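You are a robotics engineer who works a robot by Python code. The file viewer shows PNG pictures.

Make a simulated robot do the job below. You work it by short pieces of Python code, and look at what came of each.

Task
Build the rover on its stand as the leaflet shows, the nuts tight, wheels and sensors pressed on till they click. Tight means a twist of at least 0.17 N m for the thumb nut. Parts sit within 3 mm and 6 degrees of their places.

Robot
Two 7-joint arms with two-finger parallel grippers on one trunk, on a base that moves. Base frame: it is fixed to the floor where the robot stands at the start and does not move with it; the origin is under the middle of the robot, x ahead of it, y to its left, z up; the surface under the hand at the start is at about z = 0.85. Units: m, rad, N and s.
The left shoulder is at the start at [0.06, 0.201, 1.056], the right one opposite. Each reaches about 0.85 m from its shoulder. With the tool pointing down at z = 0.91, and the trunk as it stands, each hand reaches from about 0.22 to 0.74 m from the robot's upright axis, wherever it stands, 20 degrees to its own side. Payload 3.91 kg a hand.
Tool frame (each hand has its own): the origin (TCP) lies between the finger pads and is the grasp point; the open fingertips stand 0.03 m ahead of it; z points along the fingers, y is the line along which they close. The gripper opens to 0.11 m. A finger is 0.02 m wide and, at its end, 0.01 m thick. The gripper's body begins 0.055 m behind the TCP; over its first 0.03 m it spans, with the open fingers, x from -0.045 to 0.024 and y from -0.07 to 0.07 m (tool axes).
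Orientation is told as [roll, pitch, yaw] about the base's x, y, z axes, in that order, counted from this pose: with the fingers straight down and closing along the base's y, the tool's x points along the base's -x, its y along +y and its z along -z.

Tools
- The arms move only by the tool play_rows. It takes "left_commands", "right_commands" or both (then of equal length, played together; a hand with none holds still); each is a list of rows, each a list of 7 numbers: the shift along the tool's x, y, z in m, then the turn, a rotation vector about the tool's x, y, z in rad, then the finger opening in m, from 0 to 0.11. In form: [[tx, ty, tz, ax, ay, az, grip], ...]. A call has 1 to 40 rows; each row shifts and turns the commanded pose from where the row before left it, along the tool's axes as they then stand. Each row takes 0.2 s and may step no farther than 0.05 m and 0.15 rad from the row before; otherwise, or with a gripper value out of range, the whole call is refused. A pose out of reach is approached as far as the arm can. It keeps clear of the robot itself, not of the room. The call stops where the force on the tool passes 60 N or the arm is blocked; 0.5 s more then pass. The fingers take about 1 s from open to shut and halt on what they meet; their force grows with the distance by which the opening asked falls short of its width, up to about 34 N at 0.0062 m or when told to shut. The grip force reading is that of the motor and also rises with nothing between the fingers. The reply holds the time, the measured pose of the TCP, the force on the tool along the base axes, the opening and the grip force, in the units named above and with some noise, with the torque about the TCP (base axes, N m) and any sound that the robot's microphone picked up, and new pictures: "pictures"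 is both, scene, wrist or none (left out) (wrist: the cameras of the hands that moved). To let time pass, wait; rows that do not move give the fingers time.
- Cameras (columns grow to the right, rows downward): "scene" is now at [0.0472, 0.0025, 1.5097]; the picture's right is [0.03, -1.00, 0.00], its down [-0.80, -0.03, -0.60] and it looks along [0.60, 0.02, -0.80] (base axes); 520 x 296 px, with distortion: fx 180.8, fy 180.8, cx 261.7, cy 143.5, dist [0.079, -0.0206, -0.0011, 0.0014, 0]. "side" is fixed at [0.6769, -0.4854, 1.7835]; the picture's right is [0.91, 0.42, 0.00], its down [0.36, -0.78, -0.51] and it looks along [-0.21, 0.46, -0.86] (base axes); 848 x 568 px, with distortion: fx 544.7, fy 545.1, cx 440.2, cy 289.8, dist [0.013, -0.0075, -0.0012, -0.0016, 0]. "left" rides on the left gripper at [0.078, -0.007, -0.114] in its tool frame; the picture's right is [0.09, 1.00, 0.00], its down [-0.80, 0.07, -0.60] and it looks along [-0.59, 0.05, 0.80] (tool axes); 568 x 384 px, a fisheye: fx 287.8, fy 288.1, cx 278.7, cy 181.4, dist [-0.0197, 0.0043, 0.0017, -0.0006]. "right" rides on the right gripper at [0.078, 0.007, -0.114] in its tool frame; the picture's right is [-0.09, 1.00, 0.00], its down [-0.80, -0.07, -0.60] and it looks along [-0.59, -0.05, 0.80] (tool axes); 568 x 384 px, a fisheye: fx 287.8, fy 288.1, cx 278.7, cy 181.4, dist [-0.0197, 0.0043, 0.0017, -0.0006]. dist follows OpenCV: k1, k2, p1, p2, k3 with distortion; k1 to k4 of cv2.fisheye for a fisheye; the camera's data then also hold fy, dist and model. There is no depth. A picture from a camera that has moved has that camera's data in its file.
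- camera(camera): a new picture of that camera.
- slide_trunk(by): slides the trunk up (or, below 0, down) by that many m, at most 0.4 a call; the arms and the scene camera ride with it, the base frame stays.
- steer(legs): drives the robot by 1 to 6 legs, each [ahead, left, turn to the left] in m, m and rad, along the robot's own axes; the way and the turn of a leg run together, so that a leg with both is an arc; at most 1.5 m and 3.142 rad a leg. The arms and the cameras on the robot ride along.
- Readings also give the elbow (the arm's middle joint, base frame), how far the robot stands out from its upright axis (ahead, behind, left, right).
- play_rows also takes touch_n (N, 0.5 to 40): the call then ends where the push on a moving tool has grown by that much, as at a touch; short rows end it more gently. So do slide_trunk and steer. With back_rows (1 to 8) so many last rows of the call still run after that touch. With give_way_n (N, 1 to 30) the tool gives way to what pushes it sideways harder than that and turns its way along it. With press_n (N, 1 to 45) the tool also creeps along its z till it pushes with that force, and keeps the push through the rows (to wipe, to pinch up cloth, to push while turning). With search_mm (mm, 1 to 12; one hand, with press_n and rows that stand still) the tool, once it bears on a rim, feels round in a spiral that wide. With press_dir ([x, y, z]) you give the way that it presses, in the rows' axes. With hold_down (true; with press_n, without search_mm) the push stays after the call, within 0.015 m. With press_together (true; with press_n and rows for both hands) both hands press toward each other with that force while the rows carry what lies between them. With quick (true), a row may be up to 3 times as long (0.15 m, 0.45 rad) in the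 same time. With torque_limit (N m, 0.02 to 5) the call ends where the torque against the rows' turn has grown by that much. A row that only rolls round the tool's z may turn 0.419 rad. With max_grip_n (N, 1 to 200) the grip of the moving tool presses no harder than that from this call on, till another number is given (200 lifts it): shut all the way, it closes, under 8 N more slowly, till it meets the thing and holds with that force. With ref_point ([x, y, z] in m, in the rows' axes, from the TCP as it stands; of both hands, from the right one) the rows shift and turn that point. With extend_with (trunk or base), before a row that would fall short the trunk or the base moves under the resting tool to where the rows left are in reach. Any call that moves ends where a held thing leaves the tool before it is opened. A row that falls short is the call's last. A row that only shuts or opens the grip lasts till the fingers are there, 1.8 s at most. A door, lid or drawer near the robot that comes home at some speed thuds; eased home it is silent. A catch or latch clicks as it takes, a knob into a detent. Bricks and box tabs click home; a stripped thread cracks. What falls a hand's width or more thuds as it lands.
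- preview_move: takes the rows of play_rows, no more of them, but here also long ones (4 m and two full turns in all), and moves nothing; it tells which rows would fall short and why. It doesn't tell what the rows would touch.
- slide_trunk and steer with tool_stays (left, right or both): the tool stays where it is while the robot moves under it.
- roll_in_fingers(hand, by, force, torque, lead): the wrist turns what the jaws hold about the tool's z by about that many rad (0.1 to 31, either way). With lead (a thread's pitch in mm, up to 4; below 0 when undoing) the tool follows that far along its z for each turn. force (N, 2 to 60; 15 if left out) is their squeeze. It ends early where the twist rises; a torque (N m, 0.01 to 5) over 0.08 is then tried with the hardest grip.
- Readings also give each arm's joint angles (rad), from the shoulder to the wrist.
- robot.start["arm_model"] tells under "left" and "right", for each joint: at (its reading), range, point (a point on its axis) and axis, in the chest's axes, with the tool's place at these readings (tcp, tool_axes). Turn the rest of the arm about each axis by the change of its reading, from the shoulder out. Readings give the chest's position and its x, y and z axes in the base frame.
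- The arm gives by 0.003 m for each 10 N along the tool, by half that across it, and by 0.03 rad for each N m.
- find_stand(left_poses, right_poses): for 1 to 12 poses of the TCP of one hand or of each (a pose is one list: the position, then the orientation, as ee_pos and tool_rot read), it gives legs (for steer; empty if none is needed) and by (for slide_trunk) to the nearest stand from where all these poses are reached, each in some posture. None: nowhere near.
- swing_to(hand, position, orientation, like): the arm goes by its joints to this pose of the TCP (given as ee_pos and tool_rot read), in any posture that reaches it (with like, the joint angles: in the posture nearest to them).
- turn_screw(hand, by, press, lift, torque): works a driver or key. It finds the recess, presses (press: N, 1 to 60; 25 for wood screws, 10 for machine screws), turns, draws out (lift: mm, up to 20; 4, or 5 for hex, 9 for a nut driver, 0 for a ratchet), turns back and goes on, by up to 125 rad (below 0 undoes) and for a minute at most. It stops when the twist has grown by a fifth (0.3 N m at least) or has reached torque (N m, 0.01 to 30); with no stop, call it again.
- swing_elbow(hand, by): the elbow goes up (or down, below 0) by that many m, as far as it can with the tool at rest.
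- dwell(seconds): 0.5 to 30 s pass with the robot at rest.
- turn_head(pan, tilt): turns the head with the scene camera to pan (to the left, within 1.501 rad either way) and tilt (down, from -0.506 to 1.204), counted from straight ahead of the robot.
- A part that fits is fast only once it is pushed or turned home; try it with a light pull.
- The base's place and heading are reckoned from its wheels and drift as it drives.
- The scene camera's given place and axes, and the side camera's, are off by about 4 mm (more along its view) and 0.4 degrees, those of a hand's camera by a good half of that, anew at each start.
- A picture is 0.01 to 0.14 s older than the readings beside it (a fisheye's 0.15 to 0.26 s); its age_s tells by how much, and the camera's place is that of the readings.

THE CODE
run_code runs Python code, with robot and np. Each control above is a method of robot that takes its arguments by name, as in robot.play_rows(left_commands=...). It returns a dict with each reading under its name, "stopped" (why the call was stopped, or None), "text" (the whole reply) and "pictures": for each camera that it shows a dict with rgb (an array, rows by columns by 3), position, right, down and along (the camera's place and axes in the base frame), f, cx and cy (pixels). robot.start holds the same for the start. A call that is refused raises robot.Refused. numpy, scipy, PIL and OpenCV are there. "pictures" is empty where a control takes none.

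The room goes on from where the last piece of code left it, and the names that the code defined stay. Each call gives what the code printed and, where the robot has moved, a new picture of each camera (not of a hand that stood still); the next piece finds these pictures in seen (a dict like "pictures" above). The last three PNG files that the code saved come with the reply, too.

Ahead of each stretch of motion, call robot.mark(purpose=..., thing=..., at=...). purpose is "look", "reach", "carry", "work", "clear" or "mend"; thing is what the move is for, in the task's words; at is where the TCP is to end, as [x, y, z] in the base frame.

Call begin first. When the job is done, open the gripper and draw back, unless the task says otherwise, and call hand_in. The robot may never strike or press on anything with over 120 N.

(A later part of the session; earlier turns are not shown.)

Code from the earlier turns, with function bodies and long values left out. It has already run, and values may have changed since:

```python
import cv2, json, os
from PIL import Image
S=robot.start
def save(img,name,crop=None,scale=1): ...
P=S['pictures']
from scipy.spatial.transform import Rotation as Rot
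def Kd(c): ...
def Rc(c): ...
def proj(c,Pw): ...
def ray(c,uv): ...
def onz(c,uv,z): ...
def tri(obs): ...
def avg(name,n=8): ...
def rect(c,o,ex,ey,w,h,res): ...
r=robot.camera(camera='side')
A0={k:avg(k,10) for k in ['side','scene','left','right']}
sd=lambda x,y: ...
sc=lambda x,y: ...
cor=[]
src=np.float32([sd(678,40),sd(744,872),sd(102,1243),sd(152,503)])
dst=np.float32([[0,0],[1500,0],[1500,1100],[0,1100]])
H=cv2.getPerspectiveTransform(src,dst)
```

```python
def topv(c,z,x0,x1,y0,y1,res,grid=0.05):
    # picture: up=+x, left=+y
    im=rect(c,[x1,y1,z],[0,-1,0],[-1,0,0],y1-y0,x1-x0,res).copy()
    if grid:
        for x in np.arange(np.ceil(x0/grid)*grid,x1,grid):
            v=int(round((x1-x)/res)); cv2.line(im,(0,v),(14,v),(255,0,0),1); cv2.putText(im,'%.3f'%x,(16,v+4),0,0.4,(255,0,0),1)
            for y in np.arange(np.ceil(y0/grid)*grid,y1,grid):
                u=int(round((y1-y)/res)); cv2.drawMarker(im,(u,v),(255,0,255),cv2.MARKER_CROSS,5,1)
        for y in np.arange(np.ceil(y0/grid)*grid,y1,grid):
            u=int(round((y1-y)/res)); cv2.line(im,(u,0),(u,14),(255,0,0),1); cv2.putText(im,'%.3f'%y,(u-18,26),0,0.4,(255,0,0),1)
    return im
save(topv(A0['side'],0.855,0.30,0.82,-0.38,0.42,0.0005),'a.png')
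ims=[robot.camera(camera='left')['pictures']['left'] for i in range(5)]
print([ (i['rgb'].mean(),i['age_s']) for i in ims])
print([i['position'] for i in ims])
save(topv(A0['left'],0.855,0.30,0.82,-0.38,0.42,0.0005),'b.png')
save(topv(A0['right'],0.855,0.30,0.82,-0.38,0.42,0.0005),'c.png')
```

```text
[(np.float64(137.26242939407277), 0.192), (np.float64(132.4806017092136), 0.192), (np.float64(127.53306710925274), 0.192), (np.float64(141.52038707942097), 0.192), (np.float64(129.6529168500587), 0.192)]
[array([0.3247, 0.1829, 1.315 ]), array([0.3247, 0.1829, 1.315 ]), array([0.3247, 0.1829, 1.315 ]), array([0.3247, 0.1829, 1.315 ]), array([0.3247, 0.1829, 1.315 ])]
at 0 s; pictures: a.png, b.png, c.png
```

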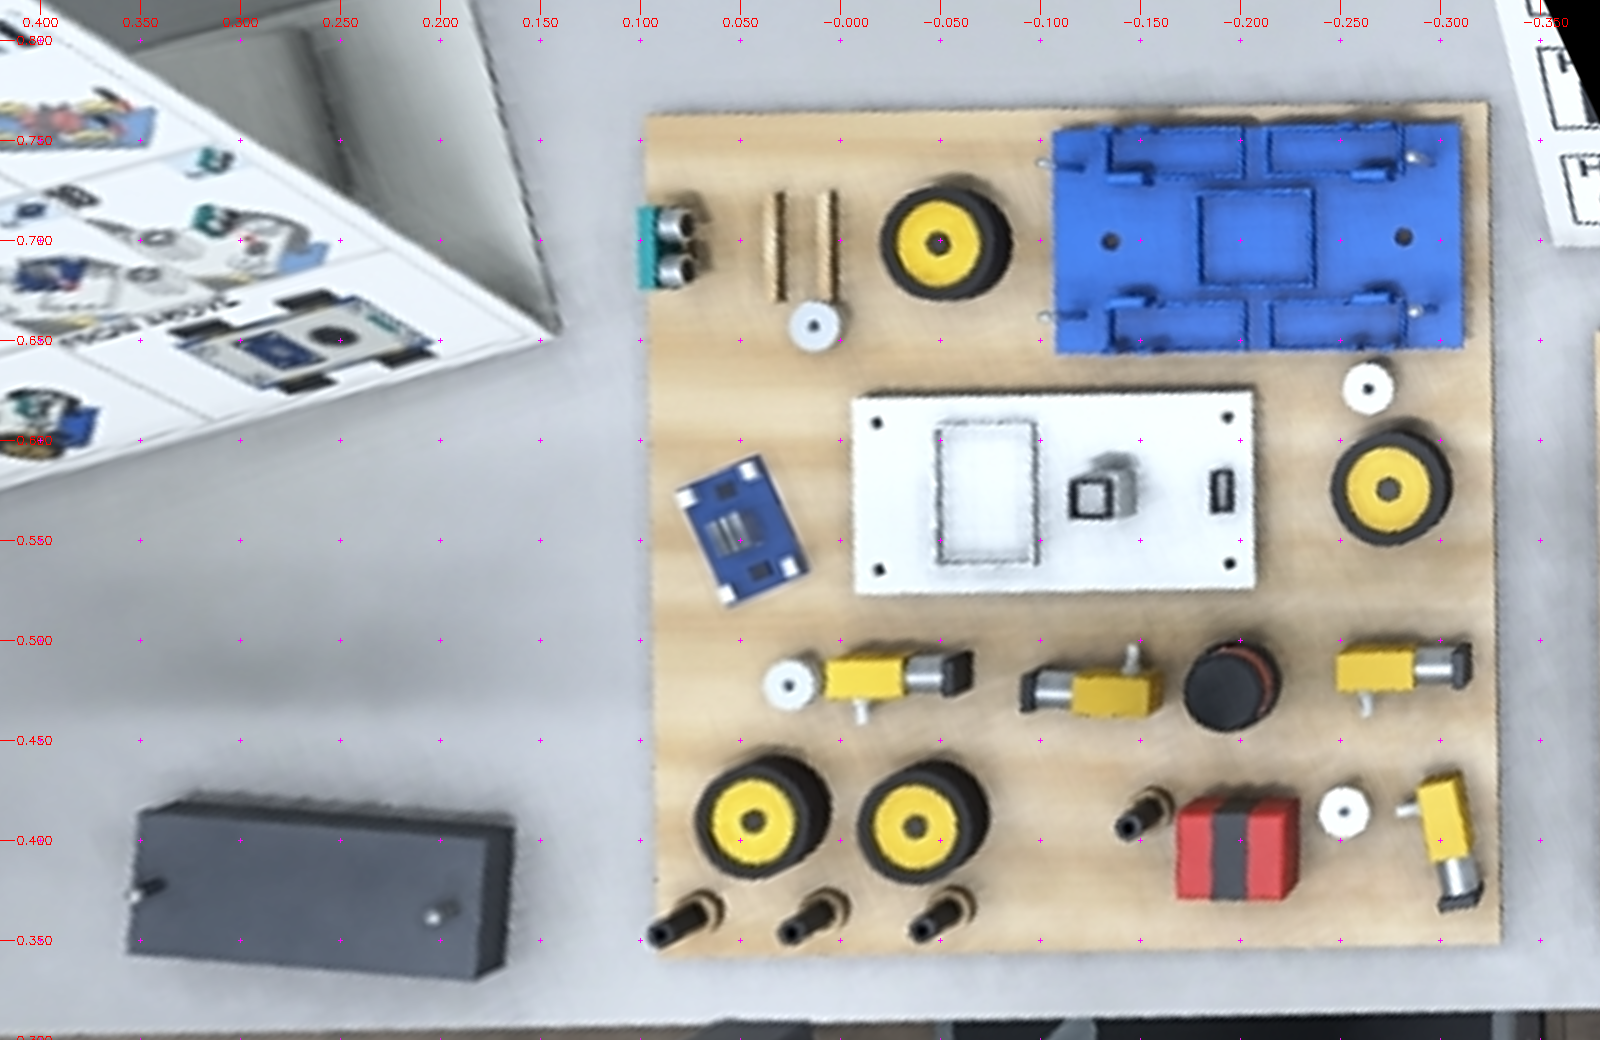

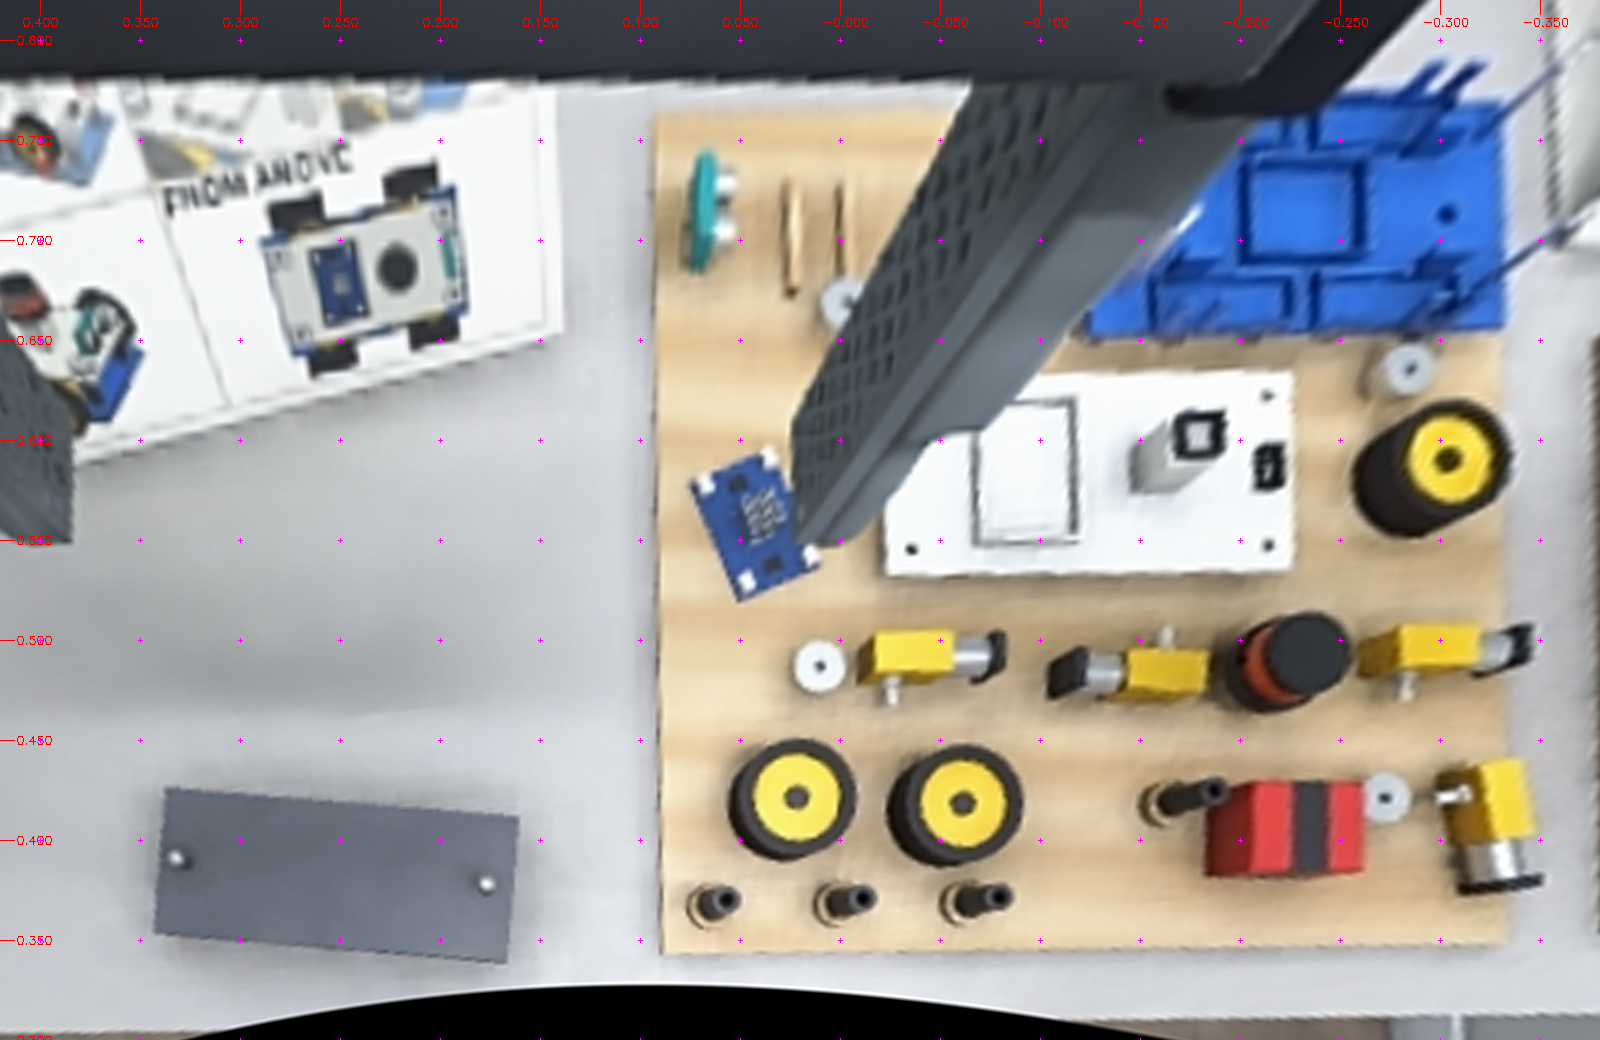

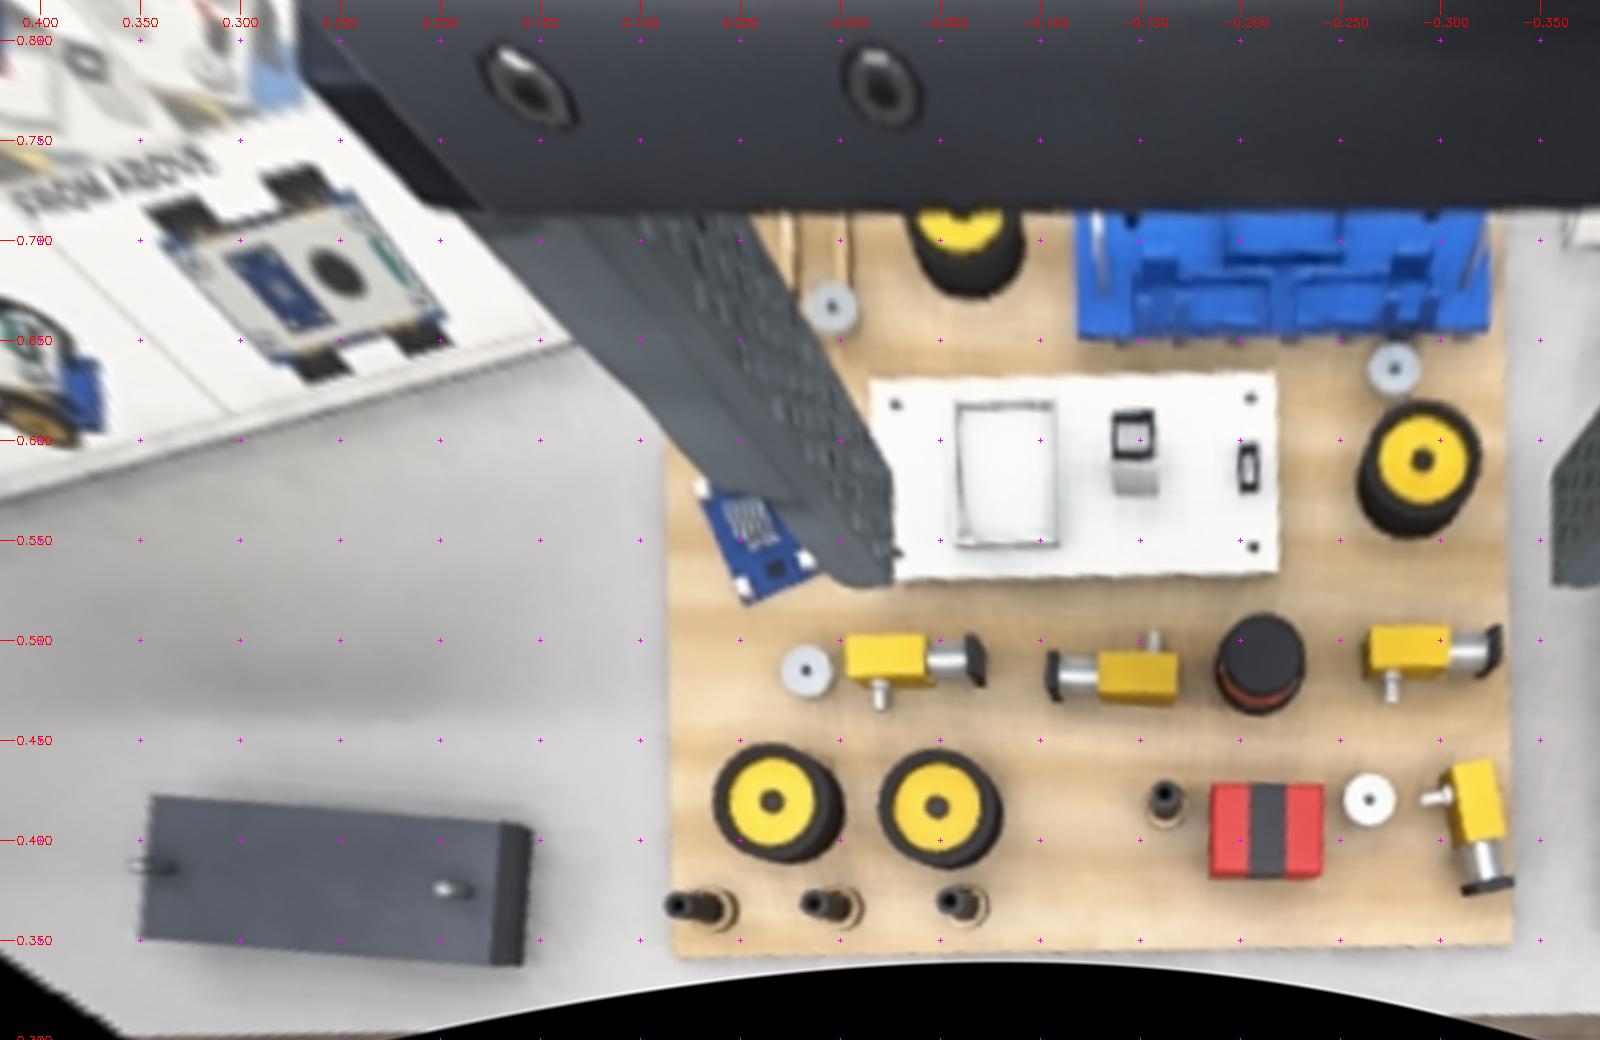

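```python
import time, pickle
from scipy.spatial.transform import Slerp
R0=np.diag([-1.,1,-1])
def Rt(rpy): return Rot.from_euler('xyz',rpy).as_matrix()@R0
def rpy(R): return Rot.from_matrix(R@R0).as_euler('xyz')
def Rz(a): return Rot.from_rotvec([0,0,a]).as_matrix()
def Ry(a): return Rot.from_rotvec([0,a,0]).as_matrix()
def Rx(a): return Rot.from_rotvec([a,0,0]).as_matrix()
def RV(v): return Rot.from_rotvec(v).as_matrix()
def rv(R): return Rot.from_matrix(R).as_rotvec()
rad=np.radians; deg=np.degrees
def down(yaw,tilt=0.):
    # tilt>0: fingers lean toward tool -x (away from camera side)
    return Rz(yaw)@Ry(-tilt)@R0
ST={'last':S,'grip':{'left':0.11,'right':0.11}}
def pose(h):
    L=ST['last']; return np.array(L[h+'_ee_pos'],float),Rt(L[h+'_tool_rot'])
def traj(h,wps,v=0.2,w=0.65,smooth=0.5,start=None):
    p,R=start if start is not None else pose(h); g=ST['grip'][h]
    T=[0];Ps=[p];Rs=[R];Gs=[]
    for wp in wps:
        q=np.array(wp.get('p',Ps[-1]),float); Q=wp.get('R',Rs[-1]); g=wp.get('g',g)
        dt=max(np.linalg.norm(q-Ps[-1])/wp.get('v',v),np.linalg.norm(rv(Rs[-1].T@Q))/wp.get('w',w),wp.get('t',0.02))
        T.append(T[-1]+dt);Ps.append(q);Rs.append(Q);Gs.append(g)
    T=np.array(T);Ps=np.array(Ps); sl=Slerp(T,Rot.from_matrix(Rs))
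    n=max(1,int(np.ceil((T[-1]+smooth)/0.2-1e-6))); k=(T[-1]+smooth)/n
    out=[]
    for i in range(1,n+1):
        ts=np.clip(i*k-np.linspace(0,smooth,21),0,T[-1])
        pp=np.stack([np.interp(ts,T,Ps[:,j]) for j in range(3)],1).mean(0)
        RR=sl(ts).mean().as_matrix()
        gi=min(len(Gs)-1,max(0,np.searchsorted(T,min(max(i*k-smooth/2,1e-6),T[-1]))-1))
        out.append((pp,RR,Gs[gi]))
    return (p,R),out
def torows(st,out):
    p,R=st; rows=[]
    for q,Q,g in out:
        rows.append([float(x) for x in list(R.T@(q-p))+list(rv(R.T@Q))+[g]]); p,R=q,Q
    return rows
LOG=[]
def upd(r,show=True):
    if 'left_ee_pos' in r: ST['last']=r
    LOG.append({k:v for k,v in r.items() if k!='pictures'})
    if show: brief(r)
    return r
def brief(r,hs=('left','right')):
    print('t',r.get('clock'),'stopped:',r.get('stopped'))
    for h in hs:
        print(' ',h[0],'p',r[h+'_ee_pos'],'rot',r[h+'_tool_rot'],'F',r[h+'_wrist_force'],'M',r[h+'_moment'],'w',r[h+'_width'],'gf',r[h+'_grip_force'])
    known=('clock','left_','right_','trunk travel','robot x','stands out','chest','head pan')
    for l in r['text'].split('\n'):
        if not l.startswith(known) or 'mean' in l: print('  >',l)
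def rowsfor(h,wps,**k): return torows(*traj(h,wps,**k))
def play(left=None,right=None,show=True,**kw):
    n=max(len(left or []),len(right or []))
    a={}
    for h,rows in (('left',left),('right',right)):
        if rows:
            rows=list(rows)+[[0,0,0,0,0,0,rows[-1][6]]]*(n-len(rows)); a[h+'_commands']=rows
    r=None
    for i in range(0,n,40):
        r=robot.play_rows(**{k:v[i:i+40] for k,v in a.items()},**kw)
        for k,v in a.items(): ST['grip'][k.split('_')[0]]=v[i:i+40][-1][6]
        upd(r,False)
        if r['stopped']: break
    if show: brief(r,[k.split('_')[0] for k in a])
    return r
def prev(h,wps,**k):
    rows=rowsfor(h,wps,**k); r=robot.preview_move(**{h+'_commands':rows[:40]}); print(h,len(rows),r['text']); return r
def prevp(h,poses):
    rows=torows(pose(h),[(np.array(p,float),R,0.05) for p,R in poses]); r=robot.preview_move(**{h+'_commands':rows}); print(h,r['text']); return r
prevp('right',[([0.6,-0.21,1.0],down(0)),([0.70,-0.215,0.89],down(0)),([0.66,-0.2,1.0],down(0)),([0.39,0.25,1.0],down(0)),([0.39,0.25,0.9],down(0))])
prevp('right',[([0.39,0.33,0.95],down(0))])
prevp('right',[([0.705,0.075,0.89],down(0))])
prevp('left',[([0.705,0.075,0.89],down(0))])
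prevp('left',[([0.57,-0.11,0.89],down(0))])
prevp('left',[([0.41,-0.21,0.89],down(0))])
prevp('left',[([0.41,-0.31,0.89],down(0))])
prevp('left',[([0.572,0.339,1.08],down(rad(15),rad(40)))])
```

```text
right right hand would fall short: row 4, 5 (row 4: the arm would meet the other arm; short by 0.149 m and 0.0 rad; another posture of the arm reaches the last pose; with extend_with the robot looks for a place from which the rows are in reach)
right right hand would fall short: row 1 (row 1: the arm would meet the other arm; short by 0.271 m and 0.0 rad; another posture of the arm reaches the last pose; with extend_with the robot looks for a place from which the rows are in reach)
right right hand would fall short: row 1 (row 1: joint 4 at its end (1 is at the shoulder); short by 0.07 m and 0.0 rad; no clear posture reaches the last pose from here; it does with the base 0.2 m ahead and 0.0 to the left; with extend_with the robot looks for a place from which the rows are in reach)
left left hand would fall short: row 1 (row 1: joint 4 at its end (1 is at the shoulder); short by 0.009 m and 0.0 rad; no clear posture reaches the last pose from here; it does with the base 0.1 m ahead and 0.0 to the left; it does with the tool turned by [0.367, -0.367, 0.0] rad about the base axes; with extend_with the robot looks for a place from which the rows are in reach)
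left every row is in reach
left left hand would fall short: row 1 (row 1: the arm would meet the other arm; short by 0.196 m and 0.0 rad; the last pose is in reach with the trunk moved by 0.05 m; with extend_with the robot looks for a place from which the rows are in reach)
left left hand would fall short: row 1 (row 1: the arm would meet the other arm; short by 0.301 m and 0.0 rad; another posture of the arm reaches the last pose; with extend_with the robot looks for a place from which the rows are in reach)
left every row is in reach
at 0 s; pictures: scene, side
```

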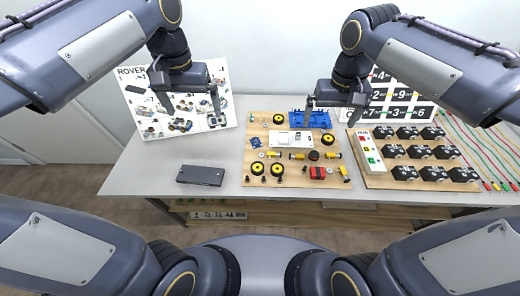

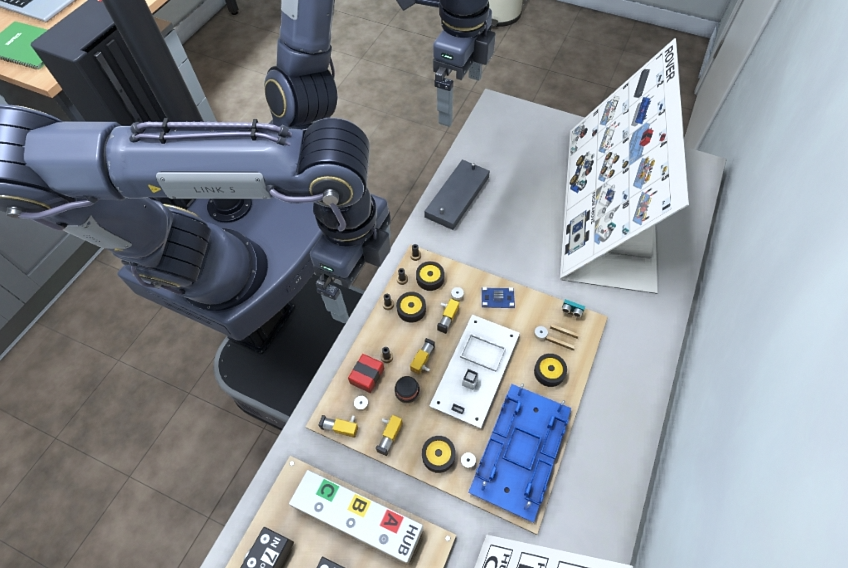

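```python
# camera in tool frame (nominal, from the start readings)
CT={}
for h in ('left','right'):
    p,R=pose(h); c=A0[h]
    CT[h]=(R.T@(c['position']-p),R.T@Rc(c)); print(h,CT[h][0]);print(CT[h][1].T)
def camat(h,p,R):
    c=dict(A0[h]); c['position']=np.array(p)+R@CT[h][0]; M=R@CT[h][1]
    c['right'],c['down'],c['along']=M.T; return c
TL,TR,BR,BL=cor
lr=((TR-TL)+(BR-BL))/2; lu=((TL-BL)+(TR-BR))/2; ln=np.cross(lr,lu); ln/=np.linalg.norm(ln); print(ln,np.linalg.norm(lr),np.linalg.norm(lu))
LP=lambda a,b: BL+a*lr+b*lu
cam=LP(0.52,0.56)+0.235*ln
for tilt in (35,40,45):
    R=down(rad(15),rad(tilt)); p=cam-R@CT['left'][0]; c=camat('left',p,R)
    print(tilt,p,'tip dist',(p+R[:,2]*0.03-BL)@ln)
    print(proj(c,np.array([[LP(a,b) for a in (0.02,0.21,0.4,0.6,0.79,0.98)] for b in (0.89,0.6,0.31,0.02)])).round(0).astype(int).tolist())
```

```text
left [ 0.0795 -0.0063 -0.1152]
[[ 0.0873  0.9962 -0.0005]
 [-0.8007  0.0699 -0.5949]
 [-0.5926  0.0523  0.8038]]
right [ 0.0776  0.004  -0.1136]
[[-0.0886  0.9961  0.0011]
 [-0.8005 -0.0705 -0.5952]
 [-0.5928 -0.0536  0.8036]]
[-0.8353 -0.2328  0.4981] 0.42038026376196863 0.3032160374399816
35 [0.6099 0.3453 1.0685] tip dist 0.06978927431008213
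[[[459, 244], [397, 245], [317, 243], [223, 236], [141, 227], [76, 217]], [[477, 163], [414, 154], [330, 144], [228, 136], [140, 132], [73, 130]], [[484, 79], [421, 60], [338, 42], [238, 33], [150, 34], [81, 42]], [[481, 4], [420, -20], [342, -41], [250, -50], [167, -47], [99, -34]]]
40 [0.6135 0.3463 1.0801] tip dist 0.07131570299178756
[[[460, 224], [398, 222], [319, 218], [225, 211], [143, 203], [78, 195]], [[479, 144], [416, 132], [332, 120], [230, 111], [141, 108], [73, 109]], [[488, 60], [425, 38], [342, 18], [240, 8], [150, 11], [80, 21]], [[487, -15], [425, -42], [346, -64], [252, -75], [167, -70], [97, -56]]]
45 [0.6162 0.347  1.092 ] tip dist 0.0740874514647588
[[[461, 203], [399, 199], [320, 194], [227, 186], [145, 179], [80, 174]], [[482, 124], [419, 109], [334, 95], [232, 86], [142, 85], [74, 88]], [[493, 41], [430, 16], [345, -6], [242, -16], [150, -12], [79, 0]], [[494, -34], [431, -64], [350, -88], [254, -99], [166, -93], [94, -77]]]
at 0 s; pictures: none, as the robot has not moved
```

```python
R=down(rad(15),rad(42)); p=LP(0.52,0.56)+0.24*ln-R@CT['left'][0]
robot.mark(purpose='look',thing='leaflet',at=p.tolist())
r=play(left=rowsfor('left',[dict(p=p,R=R,g=0.004)],v=0.16))
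print(p,rpy(R))
V={}
def snap(name,cam,n=6):
    c=avg(cam,n); L=ST['last']
    if cam in('left','right'): c['tp'],c['tR']=pose(cam); c['w']=L[cam+'_width']
    c['cam']=cam; V[name]=c; return c
c=snap('leaf','left',12)
print(c['tR'].T@(c['position']-c['tp'])); print((c['tR'].T@Rc(c)).T)
save(rect(c,TL,lr/0.42,-lu/0.303,0.42,0.23,0.00025),'a.png')
```

```text
t 3.5 stopped: None
  l p [0.6091, 0.3447, 1.0885] rot [-0.004, -0.732, 0.262] F [0.2, -0.2, -0.7] M [0.02, 0.0, -0.05] w 0.0038 gf 0.0
  > left joints allow a turn about the tool's z of: [3.665, -3.665]
[0.6105 0.3454 1.0874] [-0.     -0.733   0.2618]
[ 0.076  -0.0054 -0.1137]
[[ 0.0885  0.9961  0.0001]
 [-0.8013  0.0713 -0.5941]
 [-0.5917  0.0525  0.8044]]
at 4 s; pictures: scene, left, side, a.png
```

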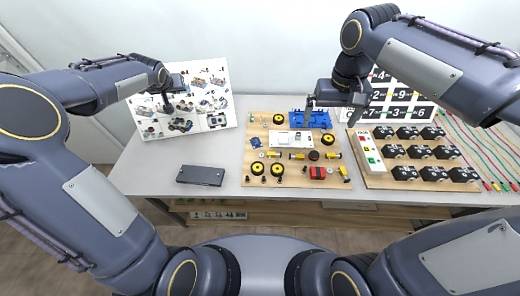

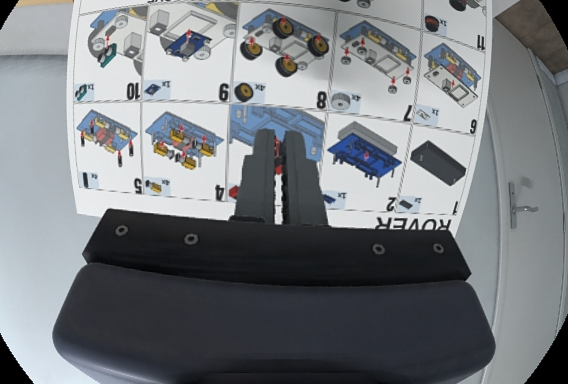

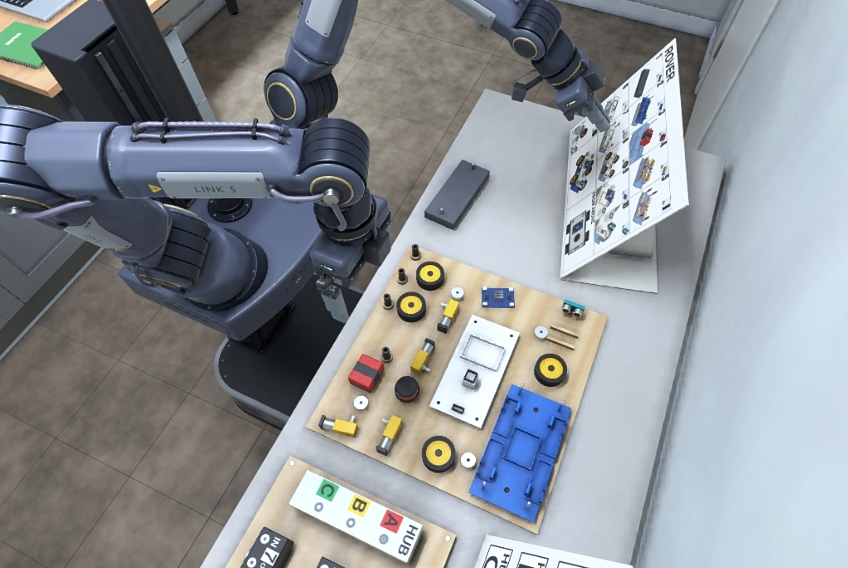

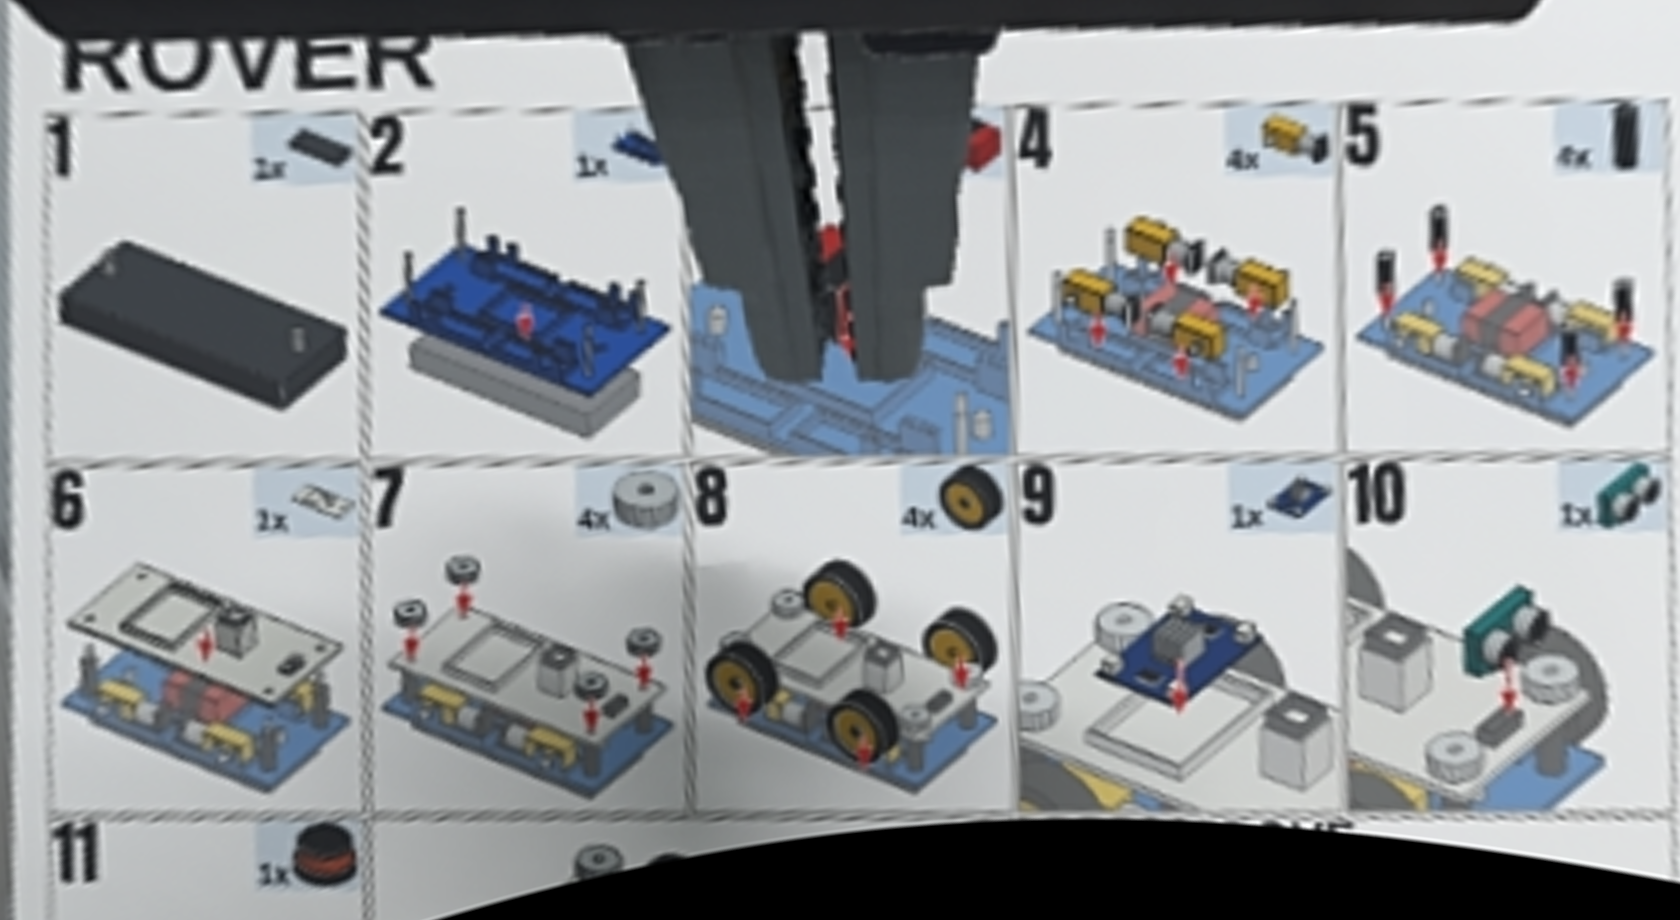

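```python
c=V['leaf']
def lpanel(a0,a1,b0,b1,res=0.0001):
    return rect(c,TL+lr*a0-lu*b0,lr/0.42,-lu/0.303,(a1-a0)*0.42,(b1-b0)*0.303,res)
save(np.hstack([lpanel(0.6,0.8,0.08,0.38),lpanel(0.21,0.41,0.08,0.38)]),'a.png')
save(np.hstack([lpanel(0.6,0.8,0.38,0.68),lpanel(0.8,1.0,0.38,0.68)]),'b.png')
for i in range(4):
    r=robot.dwell(seconds=0.5); upd(r,False)
    cl=robot.camera(camera='left')['pictures']['left']; cr=robot.camera(camera='right')['pictures']['right']
    print(r['clock'],r['left_ee_pos'],r['left_tool_rot'],cl['position'],cl['along'],'|',r['right_ee_pos'],r['right_tool_rot'],cr['position'],cr['along'])
print(r['text'])
```

```text
4.0 [0.6091, 0.3447, 1.0886] [-0.004, -0.732, 0.262] [0.4824 0.3056 1.1224] [ 0.9317  0.3009 -0.203 ] | [0.4133, -0.1666, 1.1634] [0.0, 0.002, -0.001] [ 0.336  -0.1625  1.2773] [ 0.5903 -0.0544 -0.8054]
4.5 [0.6091, 0.3447, 1.0886] [-0.004, -0.732, 0.262] [0.4824 0.3056 1.1224] [ 0.9317  0.3009 -0.2031] | [0.4133, -0.1666, 1.1634] [0.0, 0.002, -0.001] [ 0.336  -0.1625  1.2773] [ 0.5903 -0.0544 -0.8054]
5.0 [0.6091, 0.3447, 1.0886] [-0.004, -0.732, 0.262] [0.4824 0.3056 1.1224] [ 0.9317  0.3009 -0.2031] | [0.4133, -0.1666, 1.1634] [0.0, 0.002, -0.001] [ 0.336  -0.1625  1.2773] [ 0.5903 -0.0544 -0.8053]
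5.5 [0.6091, 0.3447, 1.0886] [-0.004, -0.732, 0.262] [0.4824 0.3056 1.1224] [ 0.9317  0.3009 -0.2031] | [0.4133, -0.1666, 1.1634] [0.0, 0.002, -0.001] [ 0.336  -0.1625  1.2773] [ 0.5903 -0.0544 -0.8053]
clock: 5.5
left_ee_pos: [0.6091, 0.3447, 1.0886]
left_tool_rot: [-0.004, -0.732, 0.262]
left_wrist_force: [-0.1, -0.6, 0.1]
left_mean force: [-0.55, -0.33, -0.14]
left_moment: [-0.02, -0.01, 0.04]
left_width: 0.0038
left_grip_force: 0.0
left_joint angles: [-0.084, 0.379, -0.237, 1.534, -0.583, 0.501, 0.436]
left_elbow: [0.1856, 0.2987, 1.3562]
right_ee_pos: [0.4133, -0.1666, 1.1634]
right_tool_rot: [0.0, 0.002, -0.001]
right_wrist_force: [-0.2, -0.4, 0.9]
right_mean force: [0.18, -0.06, -0.02]
right_moment: [0.03, 0.01, 0.01]
right_width: 0.1099
right_grip_force: 0.0
right_joint angles: [-0.199, 0.209, 0.213, 1.522, -0.363, 1.562, 0.443]
right_elbow: [0.127, -0.3028, 1.3709]
trunk travel left (down, up): [-0.5, 0.09]
robot x, y, heading: [-0.0012, 0.0, -0.004]
stands out: [0.639, 0.287, 0.395, 0.376]
chest position: [0.0017, 0.0003, 1.0552]
chest axes: [[1.0, 0.0, -0.0017], [0.0, 1.0, -0.0002], [0.0017, 0.0002, 1.0]]
head pan, tilt: [0.033, 0.922]
at 6 s; pictures: scene, side, a.png, b.png
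```

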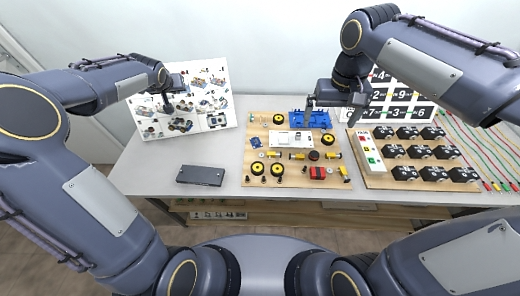

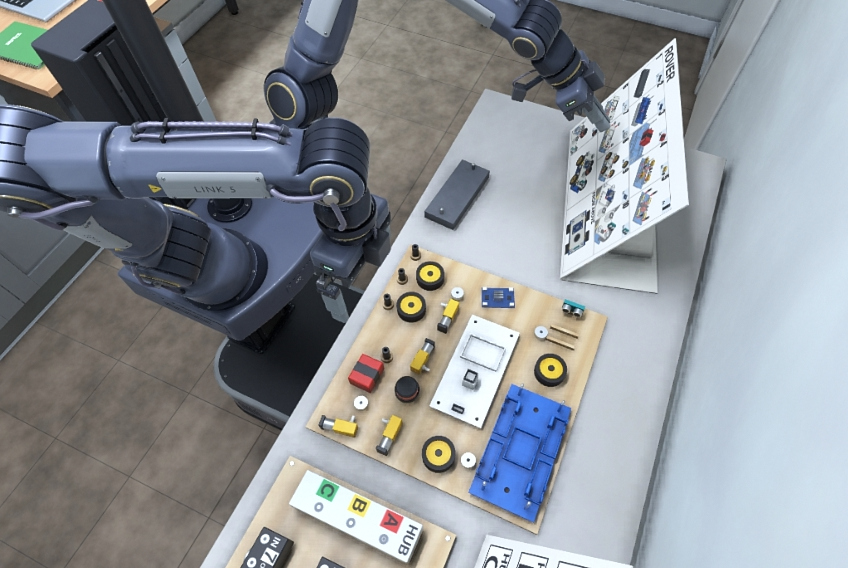

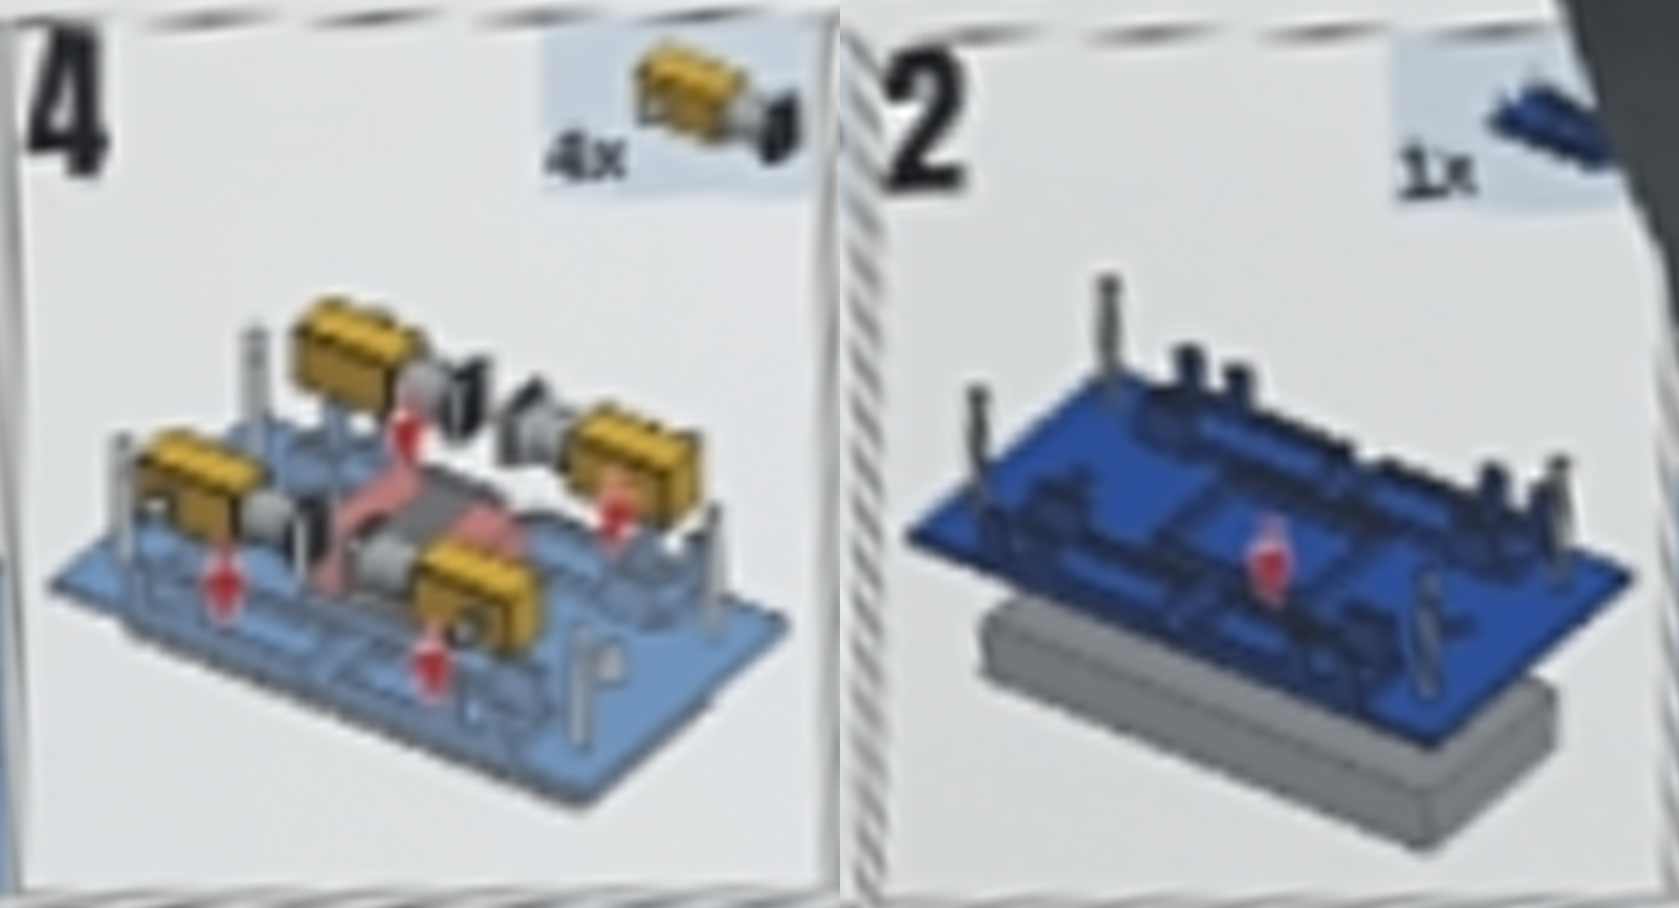

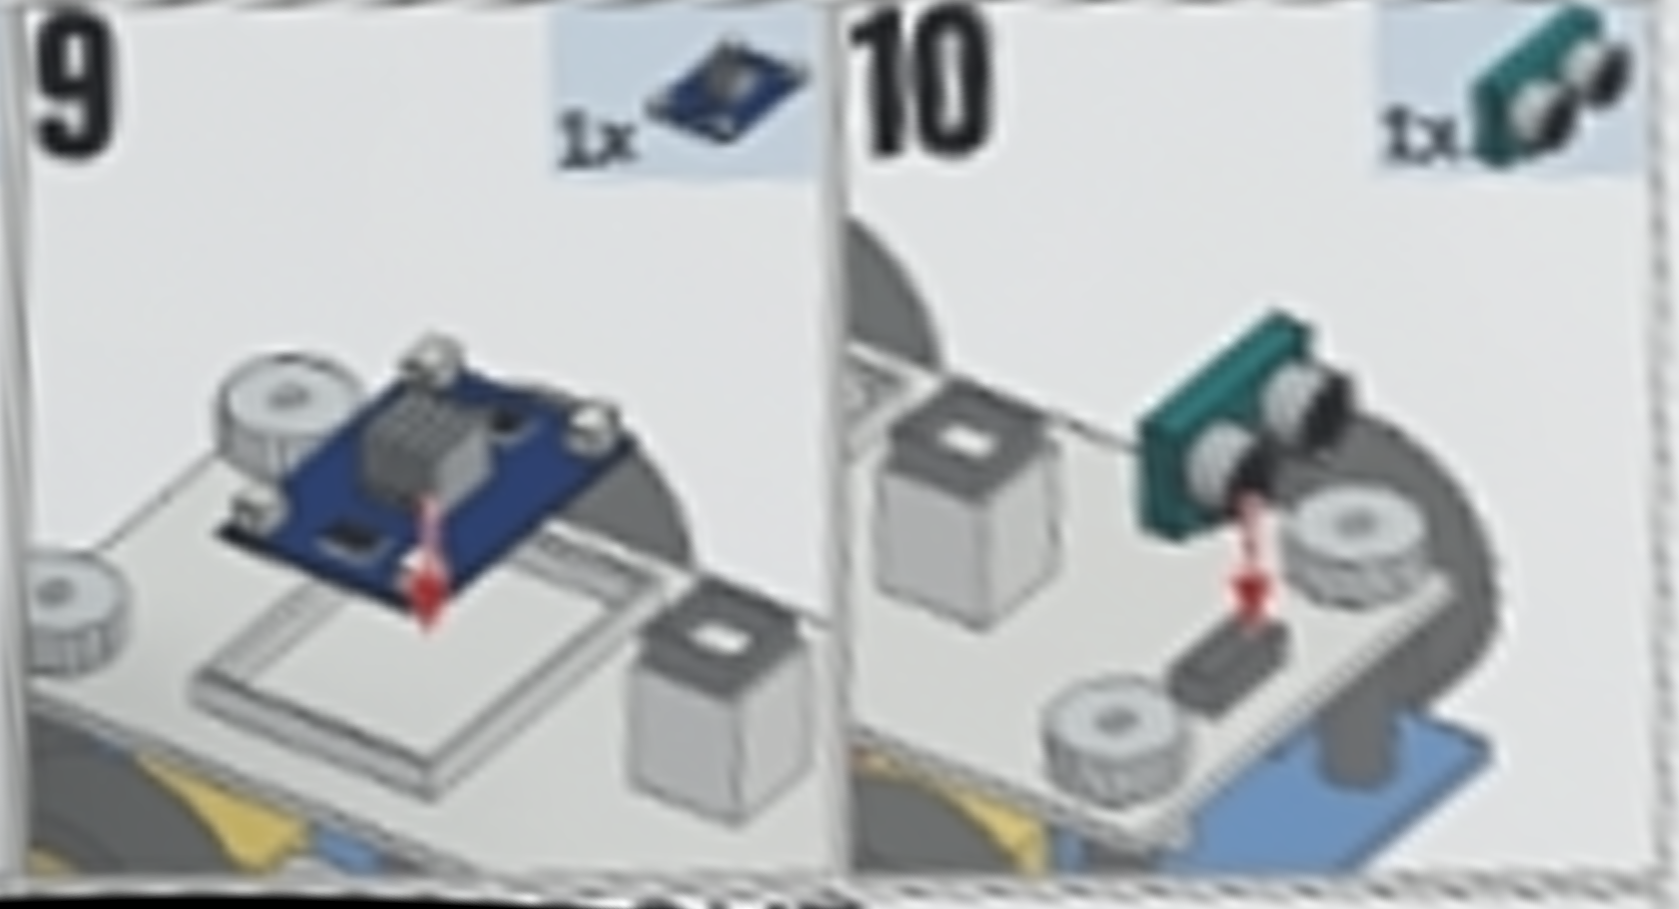

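```python
wl=[dict(p=[0.42,0.265,1.0],R=down(rad(-5)),g=0.11)]
wr=[dict(p=[0.665,-0.21,0.985],R=down(0),g=0.08)]
prev('left',wl); prev('right',wr)
robot.mark(purpose='reach',thing='chassis',at=[0.665,-0.21,0.985])
r=play(left=rowsfor('left',wl,v=0.16),right=rowsfor('right',wr,v=0.2))
cl=snap('L1','left'); cr=snap('R1','right')
for c in (cl,cr):
    print(c['tR'].T@(c['position']-c['tp'])); print((c['tR'].T@Rc(c)).T)
def show(c,name,crop=None,s=3,flip=True):
    im=c['rgb']
    if crop is None: crop=(0,0,568,240)
    x0,y0,x1,y1=crop; im=cv2.resize(im[y0:y1,x0:x1],None,fx=s,fy=s,interpolation=cv2.INTER_CUBIC)
    Image.fromarray(im).save(name)
show(cl,'a.png'); show(cr,'b.png')
```

```text
left 9 every row is in reach
right 11 every row is in reach
t 8.7 stopped: None
  l p [0.4198, 0.2651, 0.9979] rot [0.006, -0.005, -0.084] F [-0.1, -0.5, 0.5] M [-0.03, 0.01, 0.0] w 0.11 gf 0.1
  r p [0.6625, -0.2135, 0.9863] rot [0.0, 0.0, -0.001] F [-0.3, -0.2, -0.6] M [0.02, -0.01, 0.01] w 0.0801 gf 0.0
  > left joints allow a turn about the tool's z of: [3.316, -4.189]
  > right joints allow a turn about the tool's z of: [2.967, -3.142]
[ 0.0773 -0.0066 -0.1131]
[[ 0.0887  0.9961 -0.0013]
 [-0.8007  0.0706 -0.5949]
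 [-0.5924  0.0538  0.8038]]
[ 0.0778  0.0072 -0.1135]
[[-0.0883  0.9961 -0.001 ]
 [-0.8005 -0.0716 -0.5951]
 [-0.5929 -0.0517  0.8036]]
at 9 s; pictures: scene, right, left, side, a.png, b.png
```

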